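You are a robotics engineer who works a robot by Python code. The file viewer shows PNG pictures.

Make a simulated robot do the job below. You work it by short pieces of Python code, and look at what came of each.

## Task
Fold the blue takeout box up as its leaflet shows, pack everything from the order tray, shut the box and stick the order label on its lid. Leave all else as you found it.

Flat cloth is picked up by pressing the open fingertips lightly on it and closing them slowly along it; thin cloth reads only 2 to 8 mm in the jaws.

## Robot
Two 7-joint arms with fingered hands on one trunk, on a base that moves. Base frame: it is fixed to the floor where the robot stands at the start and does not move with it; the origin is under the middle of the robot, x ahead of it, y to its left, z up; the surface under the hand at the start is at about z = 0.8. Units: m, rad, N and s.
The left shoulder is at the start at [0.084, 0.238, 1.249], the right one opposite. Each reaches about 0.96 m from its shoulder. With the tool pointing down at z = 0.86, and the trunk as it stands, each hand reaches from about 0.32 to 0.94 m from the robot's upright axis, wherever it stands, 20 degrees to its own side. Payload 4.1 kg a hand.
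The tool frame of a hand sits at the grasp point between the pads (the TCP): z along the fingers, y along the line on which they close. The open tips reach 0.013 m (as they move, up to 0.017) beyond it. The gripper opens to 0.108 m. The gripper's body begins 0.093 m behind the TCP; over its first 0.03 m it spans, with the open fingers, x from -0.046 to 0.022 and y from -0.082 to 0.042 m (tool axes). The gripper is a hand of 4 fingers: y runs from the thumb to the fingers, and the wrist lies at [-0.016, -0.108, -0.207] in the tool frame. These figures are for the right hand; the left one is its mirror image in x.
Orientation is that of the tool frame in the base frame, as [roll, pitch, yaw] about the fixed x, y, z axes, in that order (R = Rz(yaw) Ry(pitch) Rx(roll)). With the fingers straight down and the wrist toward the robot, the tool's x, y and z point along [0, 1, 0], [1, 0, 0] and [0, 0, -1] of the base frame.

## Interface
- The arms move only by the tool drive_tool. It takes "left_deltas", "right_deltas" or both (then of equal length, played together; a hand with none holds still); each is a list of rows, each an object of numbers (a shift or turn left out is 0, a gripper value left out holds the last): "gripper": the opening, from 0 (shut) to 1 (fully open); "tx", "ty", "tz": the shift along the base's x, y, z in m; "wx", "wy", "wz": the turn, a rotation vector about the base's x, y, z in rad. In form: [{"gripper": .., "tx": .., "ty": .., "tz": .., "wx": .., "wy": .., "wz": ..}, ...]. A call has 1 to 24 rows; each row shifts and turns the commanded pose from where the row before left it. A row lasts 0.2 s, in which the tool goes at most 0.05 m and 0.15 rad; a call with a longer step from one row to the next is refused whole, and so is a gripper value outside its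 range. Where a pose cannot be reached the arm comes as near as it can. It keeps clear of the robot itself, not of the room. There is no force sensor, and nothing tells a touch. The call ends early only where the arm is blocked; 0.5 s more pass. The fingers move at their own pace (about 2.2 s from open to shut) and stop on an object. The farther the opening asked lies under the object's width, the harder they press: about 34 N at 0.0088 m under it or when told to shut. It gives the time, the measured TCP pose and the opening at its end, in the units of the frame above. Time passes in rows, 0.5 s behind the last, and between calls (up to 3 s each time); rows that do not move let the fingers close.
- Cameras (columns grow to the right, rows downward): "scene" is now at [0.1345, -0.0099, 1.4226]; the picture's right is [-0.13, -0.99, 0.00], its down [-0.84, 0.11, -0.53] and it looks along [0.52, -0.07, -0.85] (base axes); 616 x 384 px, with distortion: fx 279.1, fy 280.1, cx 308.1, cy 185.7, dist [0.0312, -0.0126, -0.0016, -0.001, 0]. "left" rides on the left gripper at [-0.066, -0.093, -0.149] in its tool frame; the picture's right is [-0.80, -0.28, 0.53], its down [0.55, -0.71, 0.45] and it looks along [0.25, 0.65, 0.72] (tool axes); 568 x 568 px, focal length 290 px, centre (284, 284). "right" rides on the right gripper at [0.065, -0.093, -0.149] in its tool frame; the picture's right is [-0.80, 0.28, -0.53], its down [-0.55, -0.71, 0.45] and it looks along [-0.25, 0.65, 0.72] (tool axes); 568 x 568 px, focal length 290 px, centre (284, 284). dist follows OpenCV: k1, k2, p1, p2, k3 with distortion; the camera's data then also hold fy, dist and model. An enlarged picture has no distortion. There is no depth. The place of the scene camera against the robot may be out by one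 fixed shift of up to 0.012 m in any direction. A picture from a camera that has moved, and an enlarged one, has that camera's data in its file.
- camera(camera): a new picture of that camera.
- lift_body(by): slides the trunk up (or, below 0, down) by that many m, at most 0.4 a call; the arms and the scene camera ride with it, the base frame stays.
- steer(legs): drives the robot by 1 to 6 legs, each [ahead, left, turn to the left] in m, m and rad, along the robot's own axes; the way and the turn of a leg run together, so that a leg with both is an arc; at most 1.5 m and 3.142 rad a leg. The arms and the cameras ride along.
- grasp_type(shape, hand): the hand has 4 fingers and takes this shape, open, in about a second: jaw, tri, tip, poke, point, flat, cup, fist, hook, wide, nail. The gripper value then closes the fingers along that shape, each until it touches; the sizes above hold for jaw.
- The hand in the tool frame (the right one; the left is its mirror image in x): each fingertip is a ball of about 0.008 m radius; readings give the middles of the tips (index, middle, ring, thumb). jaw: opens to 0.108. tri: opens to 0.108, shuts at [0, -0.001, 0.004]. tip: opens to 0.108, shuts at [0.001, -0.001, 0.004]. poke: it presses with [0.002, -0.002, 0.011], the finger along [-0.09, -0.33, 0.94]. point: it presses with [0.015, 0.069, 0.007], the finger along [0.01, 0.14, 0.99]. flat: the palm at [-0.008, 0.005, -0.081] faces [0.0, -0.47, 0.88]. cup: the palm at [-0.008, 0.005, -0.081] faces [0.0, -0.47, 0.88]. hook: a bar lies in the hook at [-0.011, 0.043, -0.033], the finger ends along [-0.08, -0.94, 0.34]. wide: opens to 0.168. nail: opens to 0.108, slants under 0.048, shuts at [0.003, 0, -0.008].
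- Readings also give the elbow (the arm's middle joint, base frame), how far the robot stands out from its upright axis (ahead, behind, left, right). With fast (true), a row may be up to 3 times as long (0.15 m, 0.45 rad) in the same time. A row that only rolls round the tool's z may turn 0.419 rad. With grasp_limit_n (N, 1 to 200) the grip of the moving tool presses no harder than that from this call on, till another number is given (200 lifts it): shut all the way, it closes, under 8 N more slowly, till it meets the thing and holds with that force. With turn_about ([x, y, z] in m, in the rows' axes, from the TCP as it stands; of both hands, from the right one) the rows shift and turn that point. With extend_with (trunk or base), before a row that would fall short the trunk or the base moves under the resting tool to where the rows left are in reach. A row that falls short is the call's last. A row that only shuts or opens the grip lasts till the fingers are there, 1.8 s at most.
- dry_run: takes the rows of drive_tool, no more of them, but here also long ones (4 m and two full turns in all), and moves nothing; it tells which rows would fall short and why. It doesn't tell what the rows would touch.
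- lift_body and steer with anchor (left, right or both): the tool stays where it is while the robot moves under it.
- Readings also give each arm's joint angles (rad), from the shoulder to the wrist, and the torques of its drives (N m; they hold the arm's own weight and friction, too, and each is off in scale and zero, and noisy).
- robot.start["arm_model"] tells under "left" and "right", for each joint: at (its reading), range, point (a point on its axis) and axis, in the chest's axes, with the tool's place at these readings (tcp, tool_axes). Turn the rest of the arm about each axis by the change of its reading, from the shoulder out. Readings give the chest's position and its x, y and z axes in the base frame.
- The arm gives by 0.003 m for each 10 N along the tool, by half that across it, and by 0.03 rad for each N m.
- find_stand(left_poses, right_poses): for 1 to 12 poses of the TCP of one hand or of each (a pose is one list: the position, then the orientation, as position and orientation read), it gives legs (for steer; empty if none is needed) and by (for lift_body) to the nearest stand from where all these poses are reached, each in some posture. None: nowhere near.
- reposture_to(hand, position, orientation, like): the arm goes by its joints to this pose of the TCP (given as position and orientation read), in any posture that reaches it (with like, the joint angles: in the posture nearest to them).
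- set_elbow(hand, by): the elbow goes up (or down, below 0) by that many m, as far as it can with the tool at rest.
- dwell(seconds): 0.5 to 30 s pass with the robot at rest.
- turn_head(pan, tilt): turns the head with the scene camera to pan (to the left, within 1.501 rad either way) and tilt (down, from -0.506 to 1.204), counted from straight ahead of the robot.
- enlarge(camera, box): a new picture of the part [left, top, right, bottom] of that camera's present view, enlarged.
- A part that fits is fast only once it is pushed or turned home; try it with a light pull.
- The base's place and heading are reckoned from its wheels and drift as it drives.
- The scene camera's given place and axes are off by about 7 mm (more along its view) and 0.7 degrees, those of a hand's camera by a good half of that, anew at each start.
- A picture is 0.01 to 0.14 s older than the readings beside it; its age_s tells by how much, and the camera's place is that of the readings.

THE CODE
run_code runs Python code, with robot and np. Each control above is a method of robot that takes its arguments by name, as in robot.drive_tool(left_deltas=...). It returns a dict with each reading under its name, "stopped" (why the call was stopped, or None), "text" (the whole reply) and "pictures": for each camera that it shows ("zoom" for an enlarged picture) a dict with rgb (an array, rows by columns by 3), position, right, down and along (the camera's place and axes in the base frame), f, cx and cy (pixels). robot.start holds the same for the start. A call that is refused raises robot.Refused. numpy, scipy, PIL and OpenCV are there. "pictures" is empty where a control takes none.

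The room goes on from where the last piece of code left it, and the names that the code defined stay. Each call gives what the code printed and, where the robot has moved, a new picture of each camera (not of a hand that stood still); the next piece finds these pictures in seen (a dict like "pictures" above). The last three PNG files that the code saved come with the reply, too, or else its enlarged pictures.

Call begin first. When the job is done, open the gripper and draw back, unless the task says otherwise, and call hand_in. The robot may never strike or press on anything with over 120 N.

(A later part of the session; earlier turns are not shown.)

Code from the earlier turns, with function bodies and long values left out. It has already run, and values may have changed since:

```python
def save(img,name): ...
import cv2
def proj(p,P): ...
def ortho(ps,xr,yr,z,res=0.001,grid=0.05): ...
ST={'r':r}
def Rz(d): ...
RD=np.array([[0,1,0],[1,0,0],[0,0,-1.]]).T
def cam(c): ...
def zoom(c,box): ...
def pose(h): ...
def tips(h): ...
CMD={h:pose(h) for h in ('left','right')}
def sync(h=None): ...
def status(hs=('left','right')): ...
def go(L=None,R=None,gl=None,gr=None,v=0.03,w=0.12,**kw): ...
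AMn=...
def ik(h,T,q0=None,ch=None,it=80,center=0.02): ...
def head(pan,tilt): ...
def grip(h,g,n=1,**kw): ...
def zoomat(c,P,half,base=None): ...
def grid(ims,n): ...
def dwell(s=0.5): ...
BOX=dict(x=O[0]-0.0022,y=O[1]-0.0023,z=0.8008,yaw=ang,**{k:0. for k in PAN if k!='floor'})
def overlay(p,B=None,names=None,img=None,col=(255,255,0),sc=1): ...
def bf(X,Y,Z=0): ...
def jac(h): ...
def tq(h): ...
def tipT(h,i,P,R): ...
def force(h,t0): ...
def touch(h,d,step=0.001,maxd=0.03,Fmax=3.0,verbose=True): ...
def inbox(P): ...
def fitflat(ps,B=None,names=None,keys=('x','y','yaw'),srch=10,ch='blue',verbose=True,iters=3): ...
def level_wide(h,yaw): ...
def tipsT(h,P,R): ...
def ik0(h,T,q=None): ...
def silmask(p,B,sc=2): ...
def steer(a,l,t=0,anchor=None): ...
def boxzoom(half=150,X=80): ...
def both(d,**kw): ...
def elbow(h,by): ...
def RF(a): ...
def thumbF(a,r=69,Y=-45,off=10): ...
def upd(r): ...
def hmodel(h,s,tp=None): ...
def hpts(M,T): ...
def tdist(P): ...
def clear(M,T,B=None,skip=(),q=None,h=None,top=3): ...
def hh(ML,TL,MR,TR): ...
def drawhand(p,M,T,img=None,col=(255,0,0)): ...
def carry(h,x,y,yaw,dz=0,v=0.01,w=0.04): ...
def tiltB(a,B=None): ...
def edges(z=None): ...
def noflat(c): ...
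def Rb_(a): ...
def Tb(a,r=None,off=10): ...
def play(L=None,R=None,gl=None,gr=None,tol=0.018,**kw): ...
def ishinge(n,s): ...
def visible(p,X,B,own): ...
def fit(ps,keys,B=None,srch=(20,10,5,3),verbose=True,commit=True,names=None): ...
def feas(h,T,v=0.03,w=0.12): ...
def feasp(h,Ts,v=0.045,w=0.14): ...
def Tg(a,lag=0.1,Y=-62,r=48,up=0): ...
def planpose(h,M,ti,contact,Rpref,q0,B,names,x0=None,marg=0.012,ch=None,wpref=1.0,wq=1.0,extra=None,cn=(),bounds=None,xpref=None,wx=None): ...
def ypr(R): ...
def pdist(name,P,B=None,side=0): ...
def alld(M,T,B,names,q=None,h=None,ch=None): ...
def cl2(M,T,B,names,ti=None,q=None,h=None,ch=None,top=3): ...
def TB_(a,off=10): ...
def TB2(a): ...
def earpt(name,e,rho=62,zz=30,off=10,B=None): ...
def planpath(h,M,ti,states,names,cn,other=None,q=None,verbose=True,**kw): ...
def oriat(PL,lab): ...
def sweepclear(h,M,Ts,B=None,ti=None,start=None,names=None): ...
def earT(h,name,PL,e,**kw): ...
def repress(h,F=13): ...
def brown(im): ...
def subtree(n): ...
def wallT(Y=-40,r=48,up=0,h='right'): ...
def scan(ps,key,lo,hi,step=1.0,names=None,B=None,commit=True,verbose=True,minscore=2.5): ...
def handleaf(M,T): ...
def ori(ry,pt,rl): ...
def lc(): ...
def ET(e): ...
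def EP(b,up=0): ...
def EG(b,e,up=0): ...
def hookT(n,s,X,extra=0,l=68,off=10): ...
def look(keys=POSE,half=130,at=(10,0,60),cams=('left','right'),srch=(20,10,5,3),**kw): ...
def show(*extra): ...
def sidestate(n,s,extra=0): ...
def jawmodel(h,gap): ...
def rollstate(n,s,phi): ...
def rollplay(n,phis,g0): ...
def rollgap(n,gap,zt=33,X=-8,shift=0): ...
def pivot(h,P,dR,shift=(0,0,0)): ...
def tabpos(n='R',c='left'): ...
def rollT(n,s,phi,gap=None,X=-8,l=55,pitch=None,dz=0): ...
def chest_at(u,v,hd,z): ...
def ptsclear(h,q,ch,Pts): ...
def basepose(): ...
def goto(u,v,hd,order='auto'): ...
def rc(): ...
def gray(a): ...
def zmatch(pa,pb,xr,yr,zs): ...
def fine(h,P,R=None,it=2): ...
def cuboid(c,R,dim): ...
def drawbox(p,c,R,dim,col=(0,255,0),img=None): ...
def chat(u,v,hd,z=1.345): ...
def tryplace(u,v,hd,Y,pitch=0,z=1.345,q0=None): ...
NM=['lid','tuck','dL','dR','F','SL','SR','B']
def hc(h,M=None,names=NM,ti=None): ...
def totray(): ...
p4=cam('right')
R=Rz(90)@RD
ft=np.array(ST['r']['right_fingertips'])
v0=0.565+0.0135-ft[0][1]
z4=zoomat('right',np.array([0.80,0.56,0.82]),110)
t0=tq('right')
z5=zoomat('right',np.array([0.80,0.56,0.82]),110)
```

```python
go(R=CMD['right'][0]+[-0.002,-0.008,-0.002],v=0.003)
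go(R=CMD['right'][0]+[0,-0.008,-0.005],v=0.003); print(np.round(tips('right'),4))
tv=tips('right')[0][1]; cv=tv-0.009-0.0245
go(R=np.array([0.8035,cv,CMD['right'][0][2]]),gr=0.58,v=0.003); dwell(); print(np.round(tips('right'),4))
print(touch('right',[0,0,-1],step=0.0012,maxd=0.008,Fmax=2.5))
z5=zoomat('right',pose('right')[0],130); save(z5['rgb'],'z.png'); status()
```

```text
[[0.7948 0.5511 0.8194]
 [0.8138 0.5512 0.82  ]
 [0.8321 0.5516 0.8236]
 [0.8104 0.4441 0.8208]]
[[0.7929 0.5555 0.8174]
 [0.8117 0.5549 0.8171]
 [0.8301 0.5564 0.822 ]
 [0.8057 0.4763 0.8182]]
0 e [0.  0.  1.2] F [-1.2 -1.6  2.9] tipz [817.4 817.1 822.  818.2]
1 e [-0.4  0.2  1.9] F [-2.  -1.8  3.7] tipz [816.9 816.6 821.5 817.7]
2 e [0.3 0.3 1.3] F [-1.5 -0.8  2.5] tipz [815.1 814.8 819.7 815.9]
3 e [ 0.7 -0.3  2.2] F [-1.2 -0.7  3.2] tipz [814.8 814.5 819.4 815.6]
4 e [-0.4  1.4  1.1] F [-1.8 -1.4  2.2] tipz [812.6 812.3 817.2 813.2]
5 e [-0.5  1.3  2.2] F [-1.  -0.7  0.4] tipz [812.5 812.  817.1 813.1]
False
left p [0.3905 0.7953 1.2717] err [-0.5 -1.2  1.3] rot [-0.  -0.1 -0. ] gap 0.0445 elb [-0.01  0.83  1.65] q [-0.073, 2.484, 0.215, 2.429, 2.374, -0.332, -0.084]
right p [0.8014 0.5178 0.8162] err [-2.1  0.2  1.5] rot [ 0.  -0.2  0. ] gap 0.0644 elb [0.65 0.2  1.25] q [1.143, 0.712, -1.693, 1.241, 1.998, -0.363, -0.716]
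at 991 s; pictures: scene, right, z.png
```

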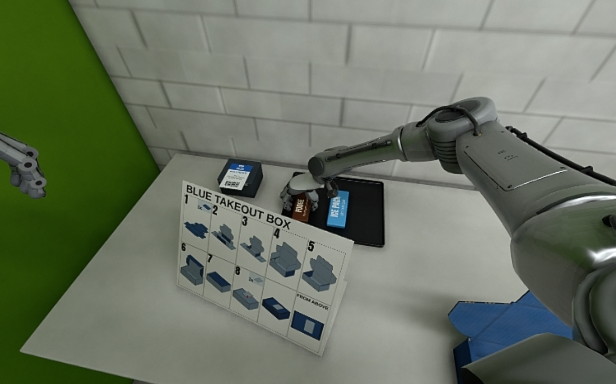

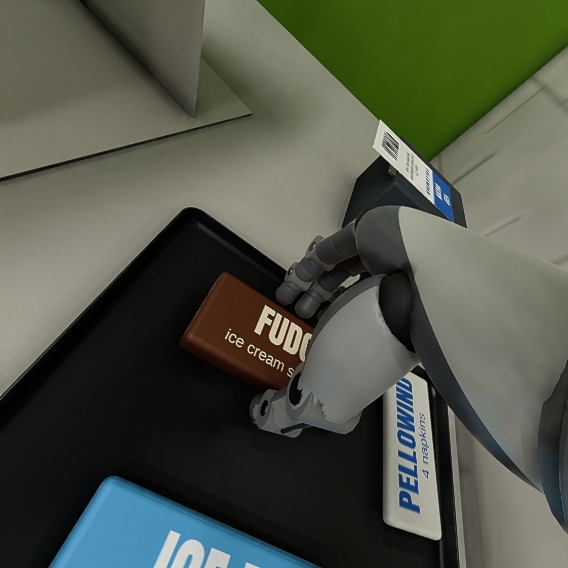

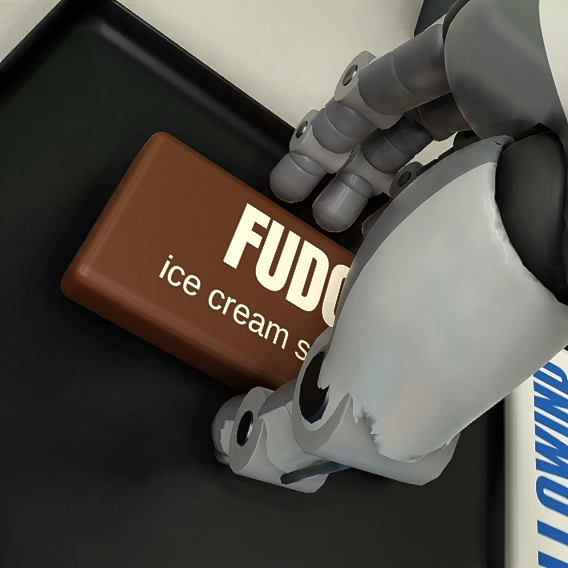

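```python
go(R=CMD['right'][0]+[0.001,-0.002,0.0025],v=0.005)
r=grip('right',0.0,2,grasp_limit_n=10); G0=pose('right'); print(G0[0],ST['r']['right_finger_gap'])
go(R=CMD['right'][0]+[0,0,0.04],v=0.008); dwell(); status()
T=pose('right'); pr=zoomat('right',T[0],150); save(drawbox(pr,T[0]+T[1]@np.array([-0.004,-0.002,0.006]),T[1],(0.118,0.049,0.019)),'z.png')
```

```text
[0.8033 0.5149 0.8186] 0.0467
left p [0.3906 0.7953 1.2717] err [-0.4 -1.2  1.3] rot [-0.  -0.1 -0. ] gap 0.0445 elb [-0.01  0.83  1.65] q [-0.075, 2.485, 0.213, 2.431, 2.372, -0.328, -0.084]
right p [0.8037 0.5154 0.8578] err [-0.8 -0.3  0.6] rot [-0.1 -0.2  0. ] gap 0.0466 elb [0.66 0.19 1.29] q [1.234, 0.777, -1.763, 1.356, 1.99, -0.337, -0.625]
at 995 s; pictures: scene, right, z.png
```

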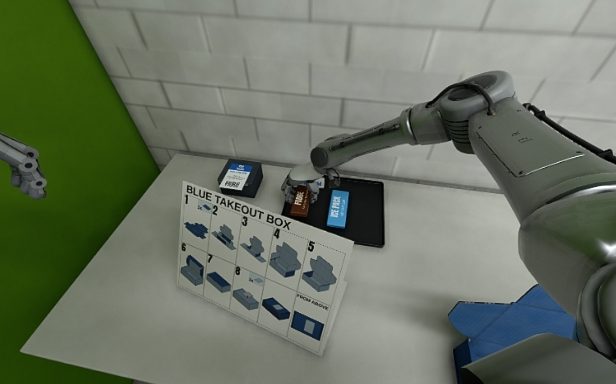

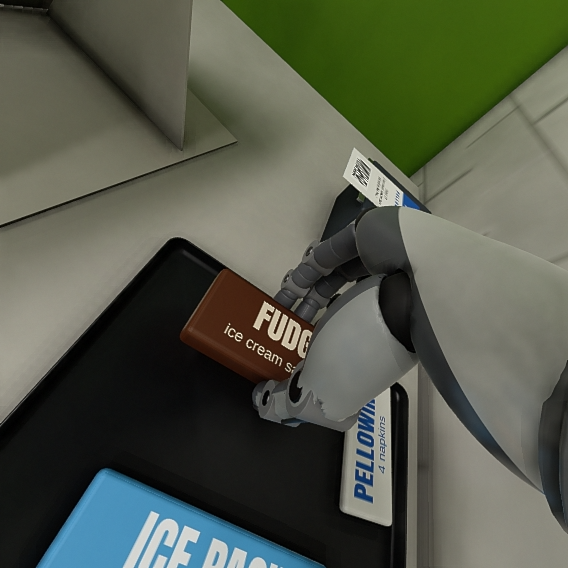

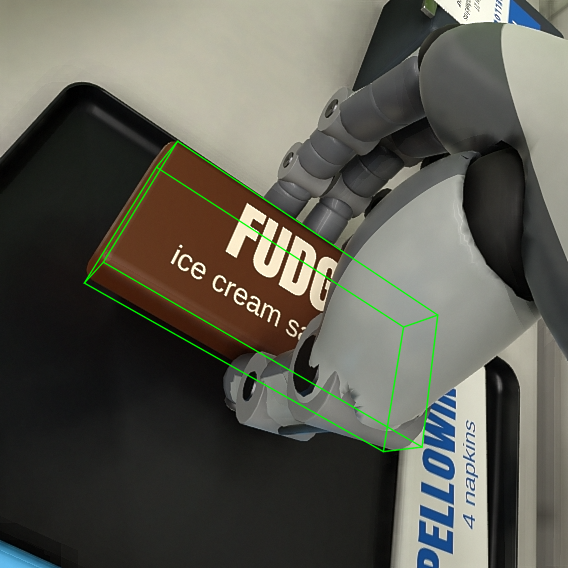

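```python
def tobox(u=-0.10,v=0.30):
    go(R=(np.array([0.74,0.30,1.22]),Rz(95)@RD),v=0.03); rc()
    steer(-0.2,0.04); goto(u,v,0); rc(); lc(); head(-0.6,0.85)
    go(R=(np.array([0.35,-0.03,1.20]),Rz(89)@RD)); rc()
    return look(half=90,at=(20,0,100))
go(R=CMD['right'][0]+[0,-0.03,0.12],v=0.02); rc()
ps=tobox()
R=ori(90,0,0)
go(R=(bf(-12,38,330),R)); go(R=(bf(-5,38,200),R)); go(R=(bf(0,38,110),R)); print(hc('right'),fine('right',bf(0,38,110)))
ps=look(half=80,at=(20,0,60)); save(overlay(ps[0],BOX),'zs.png')
```

```text
leaf 0.162 lid 0.211
leaf 0.294 lid 0.249
base [-0.0938  0.3005] 0.474
base [-0.096  0.301  0.016]
leaf 0.428 lid 0.167
leaf 0.322
leaf 0.435 lid 0.180
fit n=809 inl=0.61 x=0.3711 y=-0.02009 yaw=-2.01
[(37, 'wrist', 'tuck'), (46, 'wrist', 'lid'), (52, 'ring2', 'SL')] [ 0.2  0.1 -0.7]
fit n=662 inl=0.69 x=0.3709 y=-0.02104 yaw=-1.712
at 1013 s; pictures: scene, right, left, zs.png
```

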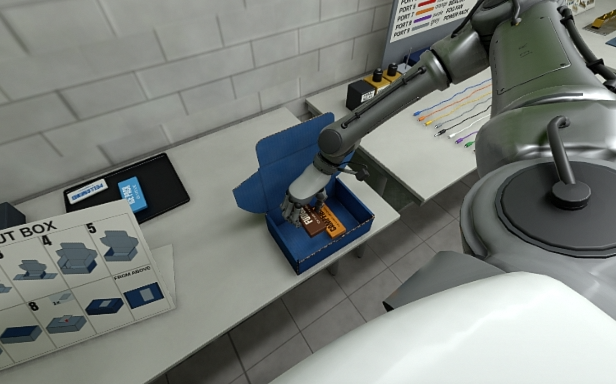

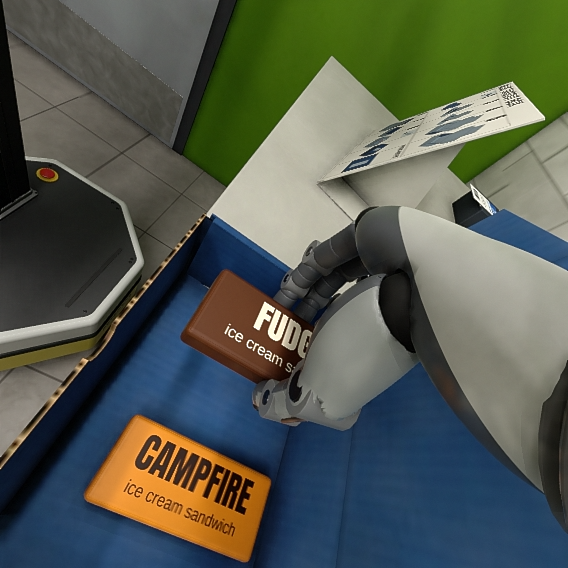

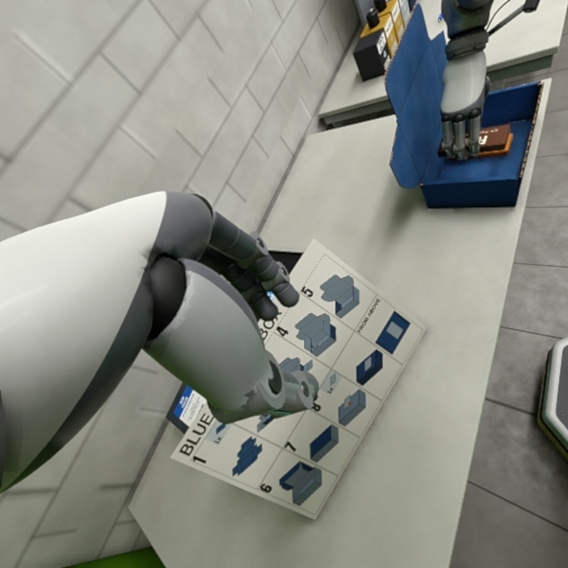

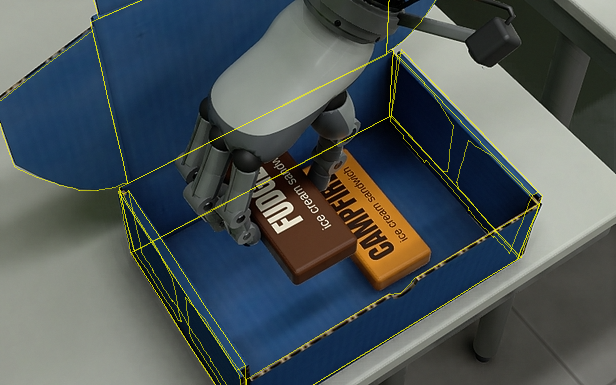

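```python
go(R=bf(6,38,50),v=0.02); print(hc('right'),fine('right',bf(6,38,50)))
go(R=CMD['right'][0]+[0,0,-0.027],v=0.01)
print(touch('right',[0,0,-1],step=0.0015,maxd=0.009,Fmax=2.0)); print(inbox(pose('right')[0]))
go(R=CMD['right'][0]+[0,0,0.002])
grip('right',0.55,2); dwell()
go(R=CMD['right'][0]+[0,0,0.04],v=0.012)
go(R=bf(-10,20,170),v=0.025); dwell()
ps=look(half=80,at=(20,0,60)); save(ps[0]['rgb'],'zs.png')
```

```text
[(27, 'mid1', 'SL'), (28, 'wrist', 'tuck'), (29, 'wrist', 'lid')] [-0.1  0.6 -0.6]
0 e [-0.4 -0.7  1.7] F [ 0.2 -0.3  0.7] tipz [817.6 816.8 821.8 818.9]
1 e [-0.4 -1.2  1.1] F [-0.  -0.   0.7] tipz [815.5 814.7 819.7 816.8]
2 e [-0.9 -1.   2.3] F [ 0.6 -0.2  0.2] tipz [815.2 814.4 819.4 816.5]
3 e [ 1.1 -0.6  1.3] F [-1.4 -2.4  4.9] tipz [812.7 811.9 817.4 814. ]
4 e [ 1.2 -0.4  2.5] F [ 0.2 -0.9  0.2] tipz [812.4 811.6 817.1 813.7]
False
[ 7.7998 38.8075 15.7   ]
fit n=671 inl=0.65 x=0.3708 y=-0.02079 yaw=-1.755
at 1024 s; pictures: scene, right, zs.png
```

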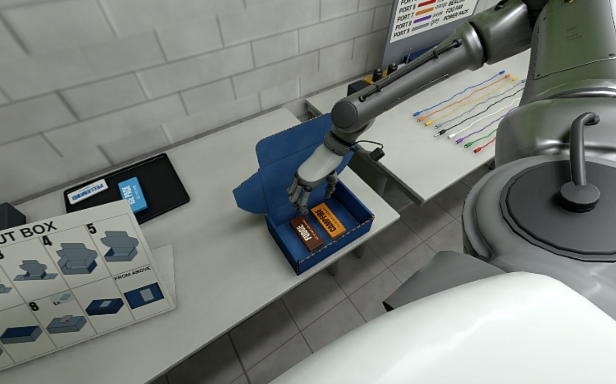

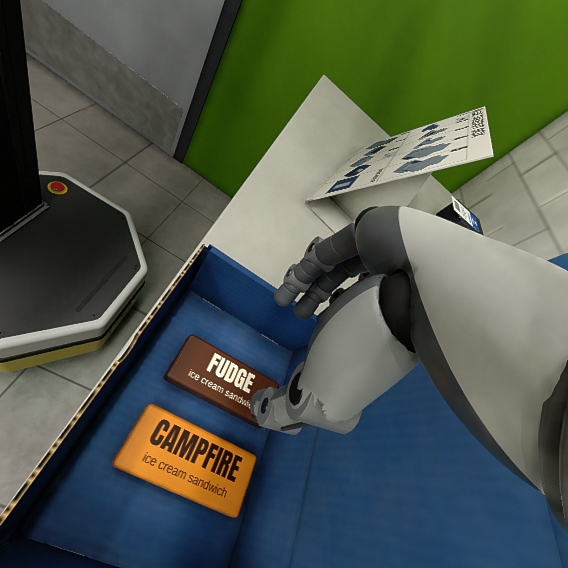

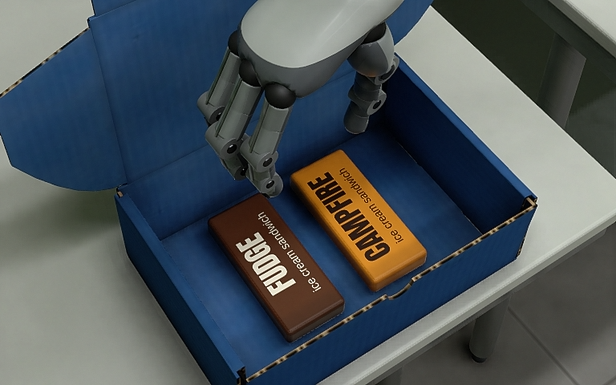

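```python
M2=jawmodel('right',62)
for u,v,hd in ((-0.1,0.3,0),(-0.15,0.2,0),(-0.15,0.3,-10)):
  for X,pt in ((10,0),(15,0),(15,-6)):
    ch=chat(u,v,hd); q=np.array(ST['r']['right_joint angles']); res=[]
    for Z,ry in ((400,90),(400,60),(400,30),(400,0),(300,0),(200,0),(100,0),(36,0)):
        T=(bf(X if Z<250 else -20,0,Z),ori(ry,pt if ry==0 else 0,0))
        q,ep,er,P=ik('right',T,q,ch,it=60,center=0.01)
        c=cl2(M2,T,BOX,NM,None,q,'right',ch,top=1)[0]; m=AMn['right']['rng']; mar=np.minimum(q-m[:,0],m[:,1]-q).min()
        res.append((ep,c,mar,q))
    print(u,v,hd,X,pt,round(max(r[0] for r in res),3),min(r[1] for r in res),round(min(r[2] for r in res),2),np.round(res[3][3],2),np.round(res[-1][3],2))
totray()
R=Rz(89)@RD
go(R=(np.array([0.80,0.38,1.05]),R)); rc()
go(R=(np.array([0.82,0.392,0.93]),R),gr=0.65); rc(); dwell()
p5=cam('right'); save(ortho([p5],(0.70,0.99),(0.30,0.60),0.817,res=0.0005,grid=0.02),'o.png')
```

```text
-0.1 0.3 0 10 0 0.175 (13, 'mid1', 'B') 0.03 [-1.12  2.06  1.05  2.48  1.08 -0.97  1.37] [-1.12  2.54  0.08  2.25 -0.26 -0.6   2.61]
-0.1 0.3 0 15 0 0.175 (8, 'mid1', 'B') 0.03 [-1.12  2.06  1.05  2.48  1.08 -0.97  1.37] [-1.12  2.54  0.08  2.23 -0.26 -0.59  2.62]
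-0.1 0.3 0 15 -6 0.18 (13, 'ring1', 'B') 0.03 [-1.12  2.04  0.97  2.48  0.89 -0.9   1.45] [-1.12  2.54  0.06  2.25 -0.37 -0.67  2.7 ]
-0.15 0.2 0 10 0 0.022 (13, 'mid1', 'B') 0.03 [ 0.78  0.91 -0.47  2.48  0.91 -1.98  1.24] [ 0.22  0.69 -0.86  1.94  0.04 -1.19  1.1 ]
-0.15 0.2 0 15 0 0.022 (8, 'mid1', 'B') 0.03 [ 0.78  0.91 -0.47  2.48  0.91 -1.98  1.24] [ 0.23  0.69 -0.86  1.93  0.05 -1.19  1.1 ]
-0.15 0.2 0 15 -6 0.036 (13, 'ring1', 'B') 0.03 [ 0.72  0.83 -0.45  2.48  0.73 -1.98  1.14] [ 0.03  0.43 -0.58  1.91 -0.13 -1.12  0.79]
-0.15 0.3 -10 10 0 0.0 (13, 'mid1', 'B') 0.07 [ 1.29  1.4  -1.24  2.45  0.99 -1.22  1.34] [ 0.56  0.9  -1.24  1.83  0.19 -0.92  1.29]
-0.15 0.3 -10 15 0 0.0 (8, 'mid1', 'B') 0.07 [ 1.29  1.4  -1.24  2.45  0.99 -1.22  1.34] [ 0.57  0.89 -1.24  1.82  0.2  -0.92  1.28]
-0.15 0.3 -10 15 -6 0.0 (13, 'ring1', 'B') 0.03 [ 0.86  1.24 -0.75  2.48  0.85 -1.45  1.22] [ 0.4   0.82 -1.06  1.81  0.04 -0.89  1.2 ]
leaf 0.441 lid 0.168
base [-0.096  0.303  0.473]
base [0.097 0.366 0.479]
leaf 0.300 lid 0.246
leaf 0.335
leaf 0.212 lid 0.214
leaf 0.190 lid 0.177
at 1038 s; pictures: scene, right, left, o.png
```

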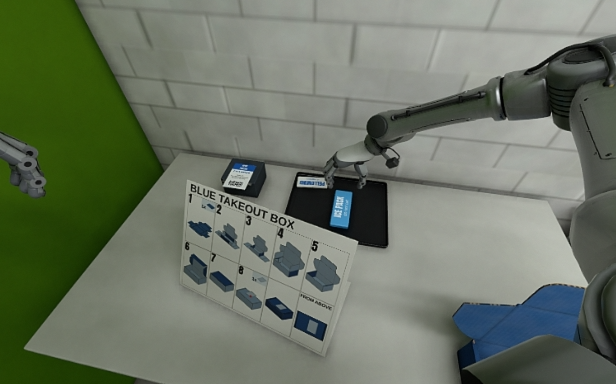

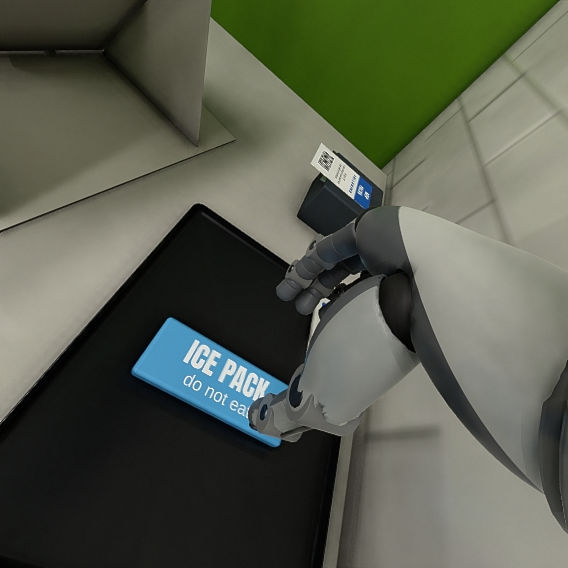

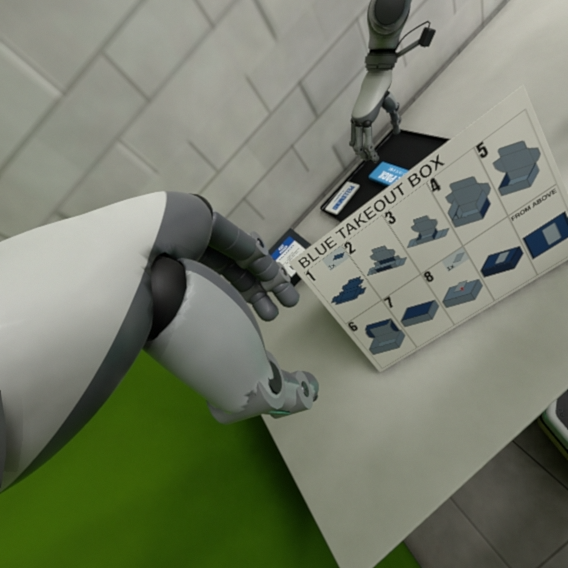

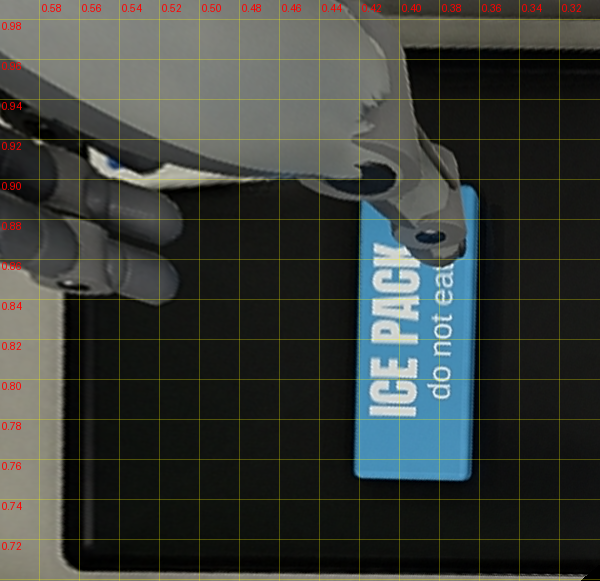

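```python
R=Rz(88.5)@RD
go(R=(np.array([0.820,0.394,0.85]),R),gr=0.65); print(fine('right',[0.820,0.394,0.85])); rc()
go(R=CMD['right'][0]+[0,0,-0.027],v=0.01)
print(touch('right',[0,0,-1],step=0.0012,maxd=0.011,Fmax=2.5))
go(R=CMD['right'][0]+[0,0,0.0015],v=0.005)
p=zoomat('right',pose('right')[0],130); save(p['rgb'],'z0.png')
r=grip('right',0.0,2,grasp_limit_n=10); G0=pose('right'); print(G0[0],ST['r']['right_finger_gap'])
go(R=CMD['right'][0]+[0,0,0.02],v=0.006); dwell(1); status()
T=pose('right'); pr=zoomat('right',T[0],150); save(drawbox(pr,T[0]+T[1]@np.array([-0.004,-0.001,0.007]),T[1],(0.146,0.056,0.015)),'z.png')
save(zoomat('scene',T[0],45)['rgb'],'zs.png')
```

```text
[-0.3  0.8 -1. ]
leaf 0.199 lid 0.138
0 e [ 2.2 -0.6  0. ] F [ 1.6  0.9 -2.2] tipz [816.3 816.  820.5 818.8]
1 e [ 1.2 -0.  -1.4] F [ 1.4  0.3 -1.1] tipz [813.7 813.4 817.9 816.2]
2 e [2.  0.4 0. ] F [ 2.   1.7 -3.2] tipz [813.9 813.6 818.1 816.4]
3 e [2.2 0.5 1.1] F [ 1.1  0.7 -2.5] tipz [813.8 813.5 818.  816.3]
True
[0.8206 0.3939 0.8191] 0.0529
left p [0.3879 0.801  1.2699] err [-0.7 -0.1  0.7] rot [ 0.   0.1 -0.1] gap 0.0445 elb [-0.01  0.84  1.65] q [-0.077, 2.482, 0.215, 2.431, 2.365, -0.33, -0.079]
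right p [0.8225 0.3951 0.8397] err [ 1.   0.8 -0.2] rot [-0.1 -0.2 -0.3] gap 0.052 elb [0.65 0.1  1.27] q [1.061, 0.99, -1.607, 1.398, 2.084, -0.417, -0.888]
at 1048 s; pictures: scene, right, z0.png, z.png, zs.png
```

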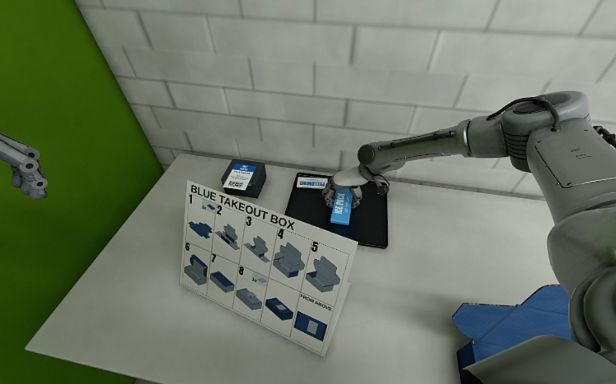

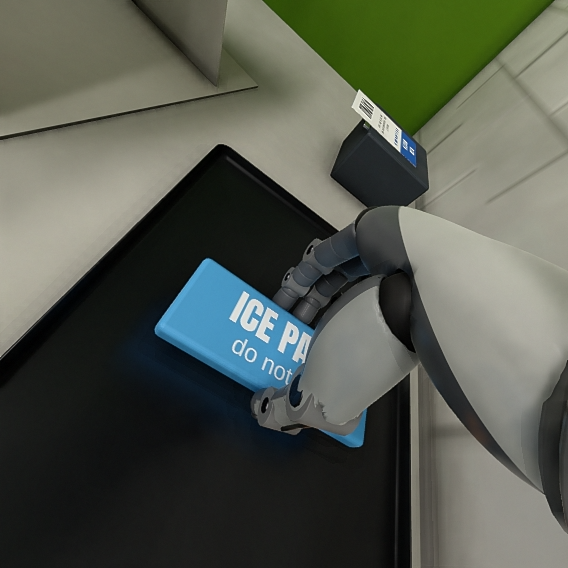

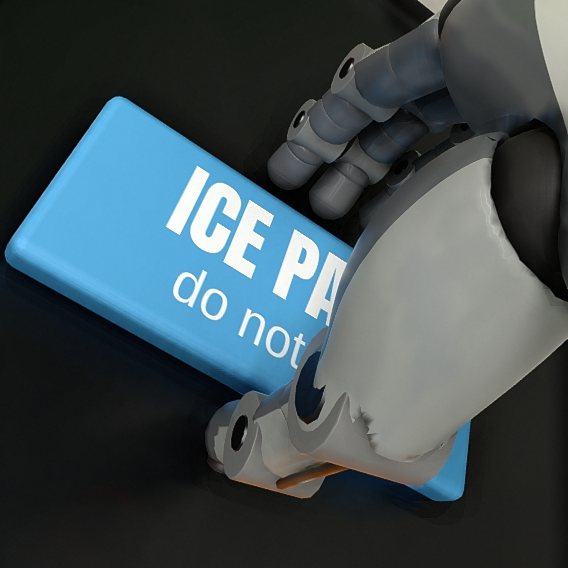

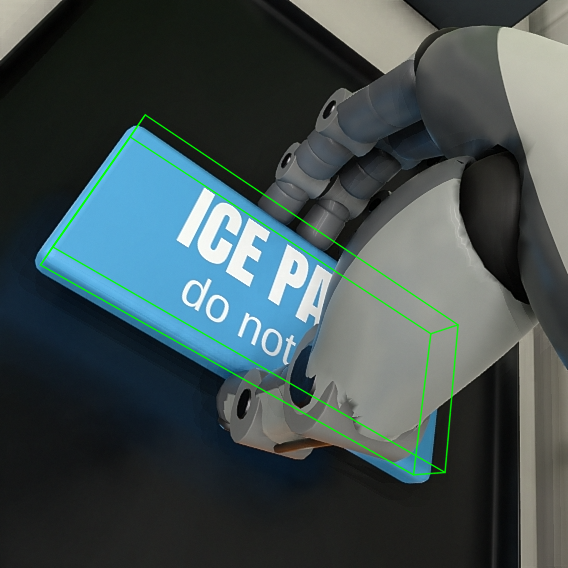

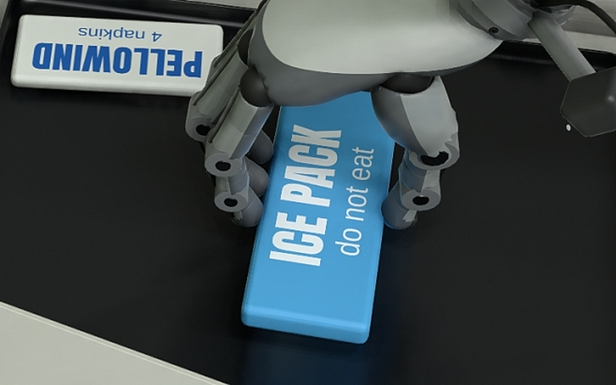

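```python
a=cam('right')['rgb'].astype(float); dwell(3); go(R=CMD['right'][0]+[0,0,0.02],v=0.02); dwell(1); b=cam('right')['rgb'].astype(float)
sub=(slice(285,375),slice(215,285)); print('shift',cv2.phaseCorrelate(a[sub].mean(2),b[sub].mean(2)),ST['r']['right_finger_gap'])
for u,v,hd in ((-0.25,0.1,0),(-0.25,0.2,0),(-0.28,0.2,0),(-0.25,0.3,-10),(-0.2,0.3,-20),(-0.1,0.36,-30),(-0.15,0.36,-25)):
    ch=chat(u,v,hd); q=np.array([1.5,1.3,-1.5,1.9,2.2,-0.9,-0.7]); res=[]
    for Z,ry in ((400,90),(400,60),(400,30),(400,0),(300,0),(200,0),(100,0),(36,0)):
        T=(bf(10 if Z<250 else -20,0,Z),ori(ry,0,0))
        q,ep,er,P=ik('right',T,q,ch,it=60,center=0.01)
        c=cl2(M2,T,BOX,NM,None,q,'right',ch,top=1)[0]; m=AMn['right']['rng']; mar=np.minimum(q-m[:,0],m[:,1]-q).min()
        res.append((ep,c,mar,q))
    print(u,v,hd,round(max(r[0] for r in res),3),min(r[1] for r in res),round(min(r[2] for r in res),2),np.round(res[3][3],2),np.round(res[-1][3],2))
```

```text
shift ((-0.07361169067847584, 0.05747402730777651), 0.991110713628059) 0.0523
-0.25 0.1 0 0.0 (13, 'mid1', 'B') 0.26 [ 1.53  1.04 -1.42  2.25  0.98 -1.41  1.66] [ 0.74  0.63 -1.33  1.64  0.22 -1.13  1.49]
-0.25 0.2 0 0.0 (13, 'mid1', 'B') 0.22 [ 1.36  1.27 -1.29  2.29  0.98 -1.32  1.46] [ 0.65  0.81 -1.25  1.69  0.24 -0.99  1.4 ]
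-0.28 0.2 0 0.0 (13, 'mid1', 'B') 0.32 [ 1.37  1.23 -1.3   2.19  0.99 -1.3   1.41] [ 0.69  0.77 -1.25  1.59  0.29 -0.95  1.36]
-0.25 0.3 -10 0.0 (13, 'mid1', 'B') 0.39 [ 1.33  1.21 -1.24  2.12  1.04 -1.2   1.19] [ 0.72  0.75 -1.23  1.53  0.37 -0.83  1.15]
-0.2 0.3 -20 0.0 (13, 'mid1', 'B') 0.36 [ 1.4   1.05 -1.28  2.15  1.02 -1.21  1.21] [ 0.76  0.62 -1.29  1.55  0.35 -0.87  1.1 ]
-0.1 0.36 -30 0.0 (13, 'mid1', 'B') 0.23 [ 1.37  1.1  -1.24  2.28  1.05 -1.17  1.11] [ 0.71  0.67 -1.3   1.69  0.34 -0.84  0.97]
-0.15 0.36 -25 0.0 (13, 'mid1', 'B') 0.32 [ 1.36  1.12 -1.23  2.19  1.06 -1.16  1.09] [ 0.73  0.68 -1.27  1.61  0.38 -0.81  0.99]
at 1053 s; pictures: scene, right
```

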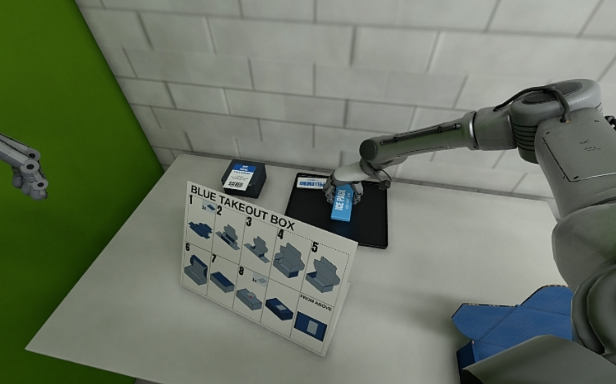

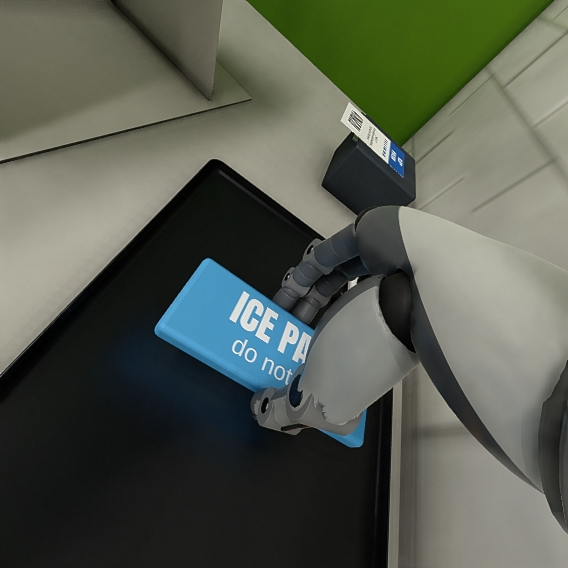

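```python
go(R=CMD['right'][0]+[0,0,0.10],v=0.02); rc()
ps=tobox()
steer(-0.16,-0.08,anchor='right'); dwell(); sync(); head(-0.35,0.7); print(ST['r']['right_finger_gap'])
go(R=(bf(-20,0,380),ori(45,0,0)),w=0.1); go(R=(bf(-20,0,330),ori(0,0,0)),w=0.1); status(); print(hc('right'))
go(R=(bf(-12,3,150),ori(0,0,0))); print(hc('right'))
ps=look(half=80,at=(20,0,60)); save(overlay(ps[0],BOX),'zs.png')
```

```text
leaf 0.189 lid 0.189
leaf 0.293 lid 0.243
base [-0.0946  0.3046] 0.469
base [-0.091  0.306  0.023]
leaf 0.422 lid 0.167
leaf 0.322
leaf 0.436 lid 0.181
fit n=767 inl=0.64 x=0.372 y=-0.02214 yaw=-1.957
base [-0.2523  0.2262] 0.022
0.0517
left p [0.2018 0.4893 1.2698] err [ 0.4  0.3 -0.1] rot [0. 0. 0.] gap 0.0445 elb [-0.14  0.7   1.65] q [-0.073, 2.48, 0.218, 2.428, 2.368, -0.339, -0.079]
right p [ 0.3531 -0.0197  1.1314] err [1.1 1.8 0.6] rot [-0.2  0.2  0.1] gap 0.0517 elb [ 0.07 -0.31  1.45] q [1.564, 1.351, -1.799, 2.311, 0.773, -1.051, 1.653]
[(73, 'mid2', 'tuck'), (109, 'idxtip', 'lid'), (146, 'ringtip', 'dR')]
[(42, 'ring1', 'lid'), (62, 'ring1', 'tuck'), (71, 'thumbtip', 'F')]
fit n=800 inl=0.79 x=0.3733 y=-0.02489 yaw=-1.47
at 1081 s; pictures: scene, right, left, zs.png
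```

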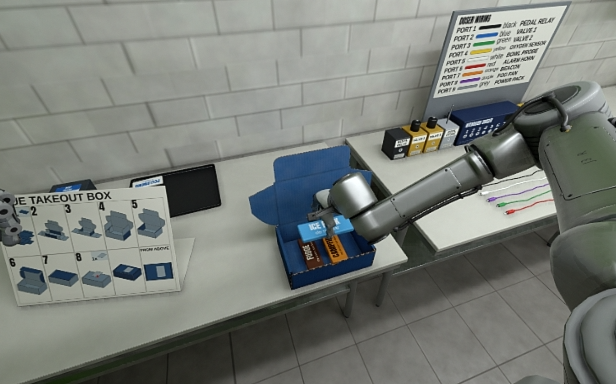

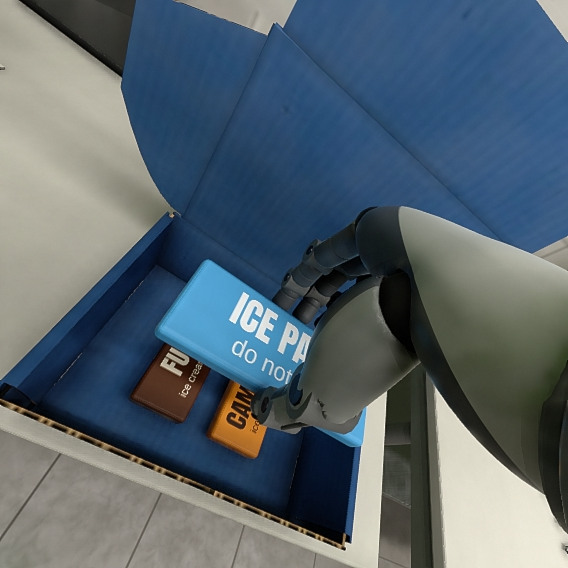

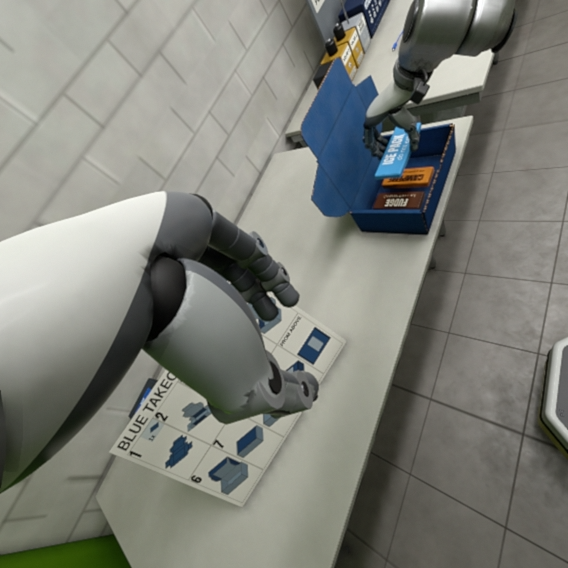

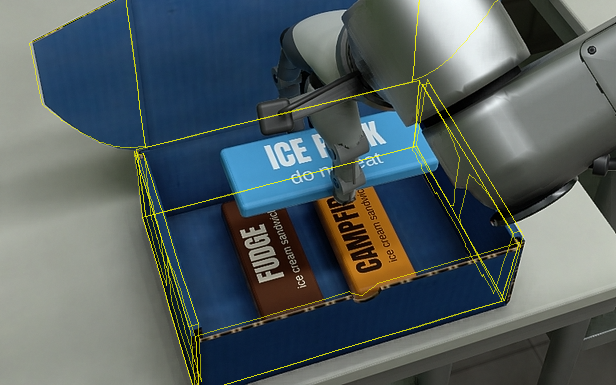

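```python
R=ori(0,0,0)
go(R=(bf(4,3,90),R),v=0.02); print(hc('right'))
go(R=bf(9,3,55),v=0.015); print(hc('right'),fine('right',bf(9,3,55)))
go(R=CMD['right'][0]+[0,0,-0.012],v=0.008)
print(touch('right',[0,0,-1],step=0.0015,maxd=0.009,Fmax=2.0)); print(inbox(pose('right')[0]))
go(R=CMD['right'][0]+[0,0,0.0015])
grip('right',0.6,2); dwell(); print(hc('right'))
go(R=CMD['right'][0]+[0,0,0.03],v=0.012)
go(R=bf(-20,3,170),v=0.025); dwell()
ps=look(half=80,at=(20,0,60)); save(ps[0]['rgb'],'zs.png')
```

```text
[(23, 'mid1', 'lid'), (36, 'mid2', 'B'), (48, 'th2', 'F')]
[(15, 'mid1', 'lid'), (17, 'mid1', 'B'), (46, 'th2', 'F')] [-0.6  0.3  0.5]
0 e [ 0.6  1.  -0.3] F [-0.2 -0.5  0.1] tipz [837.5 837.1 841.2 838.9]
1 e [0.7 1.3 0.8] F [ 0.9  0.4 -1.6] tipz [837.1 836.7 840.3 838.5]
2 e [ 1.  -1.2 -0.2] F [ 0.8 -0.2 -1.9] tipz [834.6 834.2 837.8 836. ]
3 e [ 0.  -0.8  0.2] F [ 1.2 -0.4 -1.2] tipz [833.5 833.1 836.7 834.9]
4 e [ 0.1 -1.4  2. ] F [ 0.5  0.7 -1.1] tipz [833.8 833.4 837.  835.2]
False
[ 7.8179  3.5946 37.3   ]
[(15, 'mid1', 'B'), (15, 'mid1', 'lid'), (37, 'th2', 'F')]
fit n=802 inl=0.79 x=0.37 y=-0.02397 yaw=-1.955
at 1096 s; pictures: scene, right, zs.png
```

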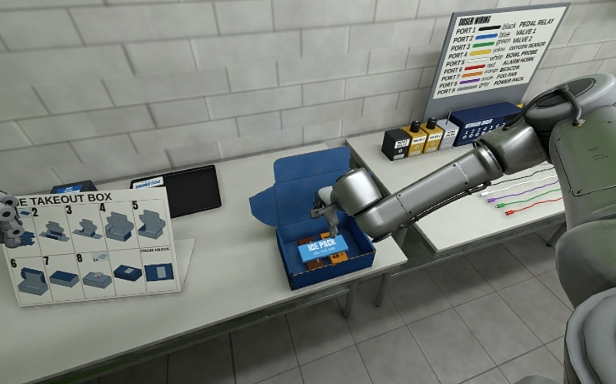

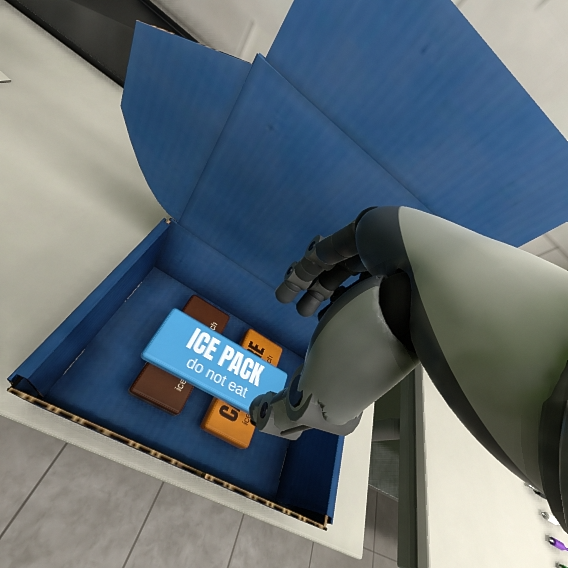

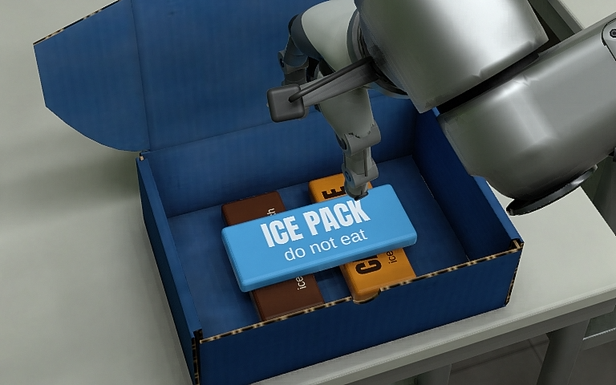

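```python
go(R=(bf(-20,0,330),ori(0,0,0))); go(R=(bf(-20,0,380),ori(45,0,0)),w=0.15); go(R=(bf(-20,0,390),ori(90,0,0)),w=0.15)
steer(0.16,0.08,anchor='right'); dwell(); sync()
totray()
go(R=(np.array([0.84,0.45,1.05]),Rz(70)@RD)); rc()
go(R=(np.array([0.88,0.48,0.98]),Rz(40)@RD)); rc(); status()
print(feas('right',(np.array([0.89,0.50,0.94]),Rz(5)@RD)))
```

```text
base [-0.0853  0.31  ] 0.016
leaf 0.441 lid 0.171
base [-0.092  0.308  0.472]
base [0.101 0.361 0.469]
leaf 0.300 lid 0.247
leaf 0.332
leaf 0.203 lid 0.216
leaf 0.174 lid 0.168
left p [0.3923 0.7947 1.2697] err [-0.9  0.7 -0.8] rot [-0.  -0.1  0. ] gap 0.0445 elb [-0.    0.83  1.65] q [-0.082, 2.485, 0.211, 2.436, 2.354, -0.319, -0.072]
right p [0.8801 0.4805 0.9814] err [0.1 0.5 1.4] rot [ 0.   0.1 -0.1] gap 0.0656 elb [0.66 0.11 1.32] q [1.23, 0.977, -1.651, 1.599, 0.796, -0.628, 1.147]
ok
at 1120 s; pictures: scene, right, left
```

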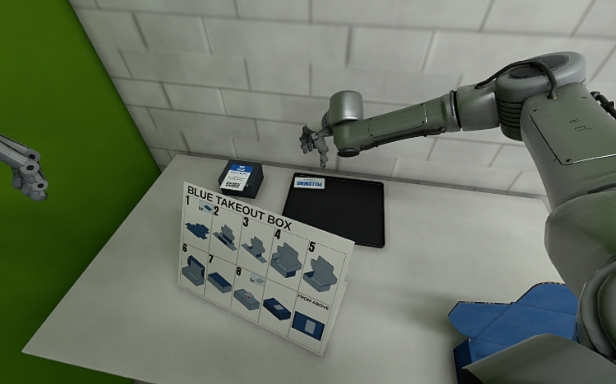

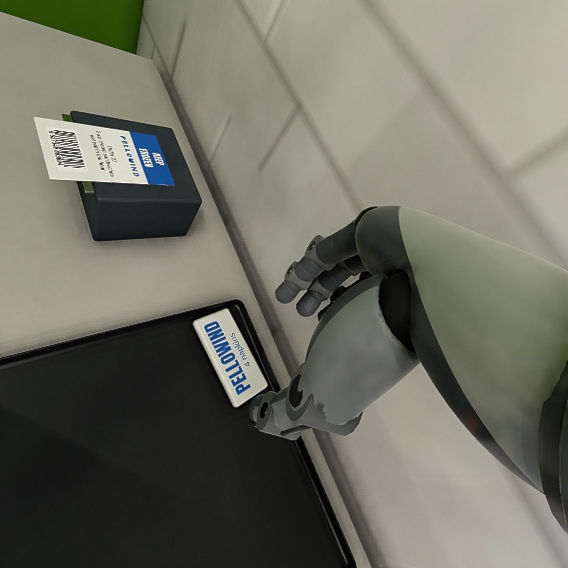

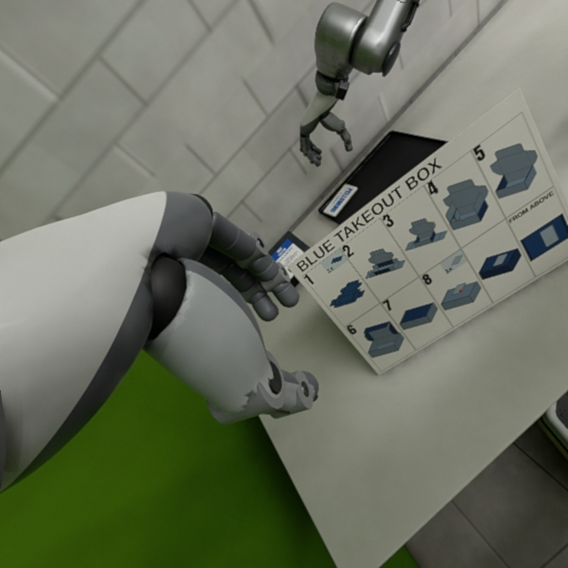

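```python
dwell()
n1=zoomat('right',np.array([0.92,0.51,0.815]),80); l1=zoom('right',[20,70,220,270]); w1=cam('right')
go(R=(np.array([0.87,0.47,0.92]),Rz(5)@RD)); rc(); dwell(); status()
n2=zoomat('right',np.array([0.92,0.51,0.815]),110); w2=cam('right')
print(zmatch(n1,n2,(0.905,0.935),(0.47,0.55),np.arange(0.808,0.822,0.002)))
save(grid([ortho([z,],(0.87,1.03),(0.42,0.60),0.814,res=0.0004,grid=0.02) for z in (w1,w2)],2),'o.png'); save(n2['rgb'],'z.png'); save(l1['rgb'],'l1.png')
print(w1['position'],w2['position'])
```

```text
leaf 0.156 lid 0.132
left p [0.3923 0.795  1.2697] err [-0.8  1.  -0.8] rot [-0.  -0.1  0. ] gap 0.0445 elb [-0.    0.83  1.65] q [-0.086, 2.487, 0.211, 2.436, 2.353, -0.316, -0.072]
right p [0.8694 0.4712 0.9211] err [-0.6  1.2  1.1] rot [-0.  -0.1 -0.1] gap 0.0656 elb [0.65 0.14 1.25] q [1.075, 0.829, -1.543, 1.553, 0.562, -1.086, 1.749]
[(np.float64(0.808), 0.978, 1.5, -0.5), (np.float64(0.81), 0.955, 1.5, 0.0), (np.float64(0.812), 0.93, 1.0, 0.0), (np.float64(0.814), 0.96, 1.0, 0.5), (np.float64(0.816), 0.944, 0.5, 1.0), (np.float64(0.818), 0.941, 0.5, 1.5), (np.float64(0.82), 0.894, 0.5, 2.0)]
[0.7653 0.472  1.1294] [0.7713 0.5286 1.0681]
at 1123 s; pictures: scene, right, o.png, z.png, l1.png
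```

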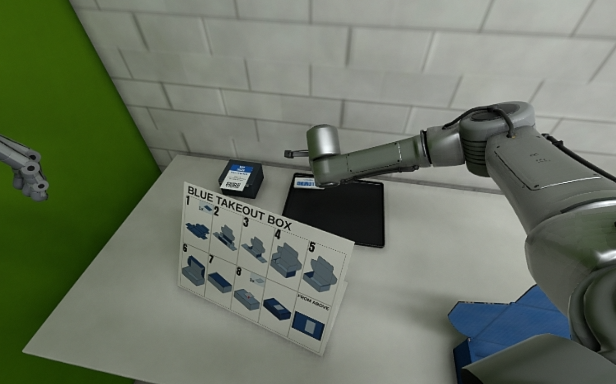

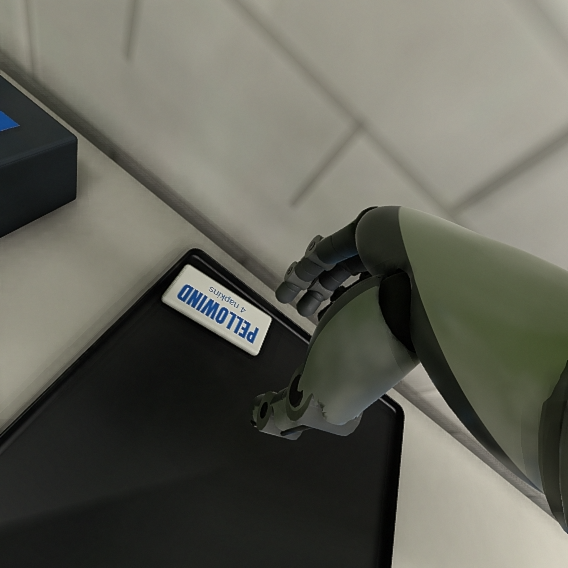

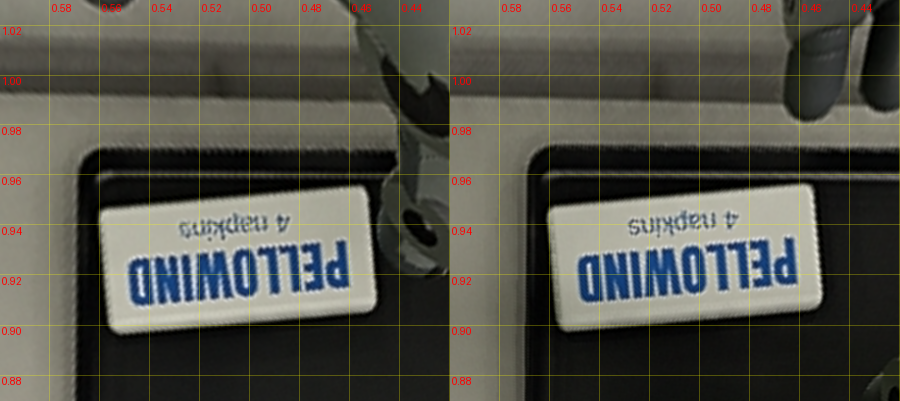

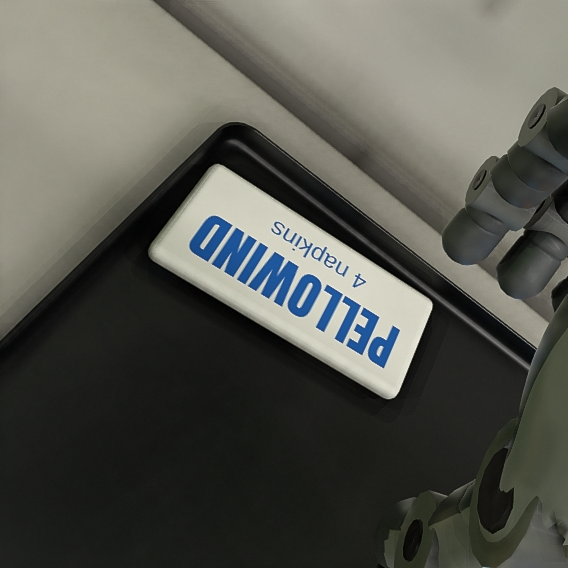

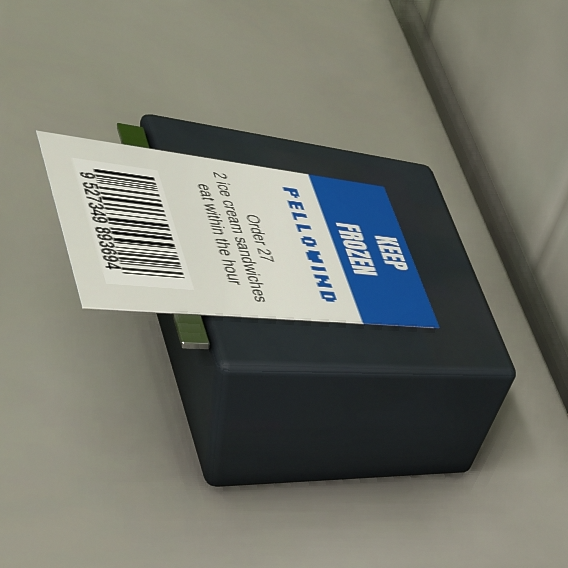

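```python
def sample(p,P,shape):
    uv=proj(p,P).astype(np.float32); u=uv[:,0].reshape(shape); v=uv[:,1].reshape(shape); h,w=p['rgb'].shape[:2]
    return cv2.remap(gray(p['rgb']),u,v,cv2.INTER_LINEAR),(u>=0)&(u<w-1)&(v>=0)&(v<h-1)
V,Z=np.meshgrid(np.arange(0.75,0.52,-0.001),np.arange(1.05,0.84,-0.001))
for U in np.arange(0.98,1.05,0.005):
    P=np.c_[np.full(V.size,U),V.ravel(),Z.ravel()]
    a,ma=sample(w1,P,V.shape); b,mb=sample(w2,P,V.shape); m=ma&mb&(a>70)&(b>70)
    hp=lambda x: cv2.GaussianBlur(x,(0,0),1.5)-cv2.GaussianBlur(x,(0,0),8)
    m=cv2.erode(m.astype(np.uint8),np.ones((25,25)))>0
    print(round(U,3),m.sum(),round(np.corrcoef(hp(a)[m],hp(b)[m])[0,1],3))
M=jawmodel('right',58); print('max tool y',(M[0][:,1]+M[1]).max())
```

```text
0.98 16825 0.054
0.985 18675 0.305
0.99 19336 0.538
0.995 19964 0.463
1.0 20141 0.549
1.005 19799 0.63
1.01 19465 0.723
1.015 19134 0.797
1.02 18804 0.818
1.025 18509 0.761
1.03 18256 0.636
1.035 17975 0.468
1.04 17749 0.277
1.045 17549 0.086
1.05 17355 -0.077
max tool y 0.06409259259259259
at 1123 s; pictures: none, as the robot has not moved
```

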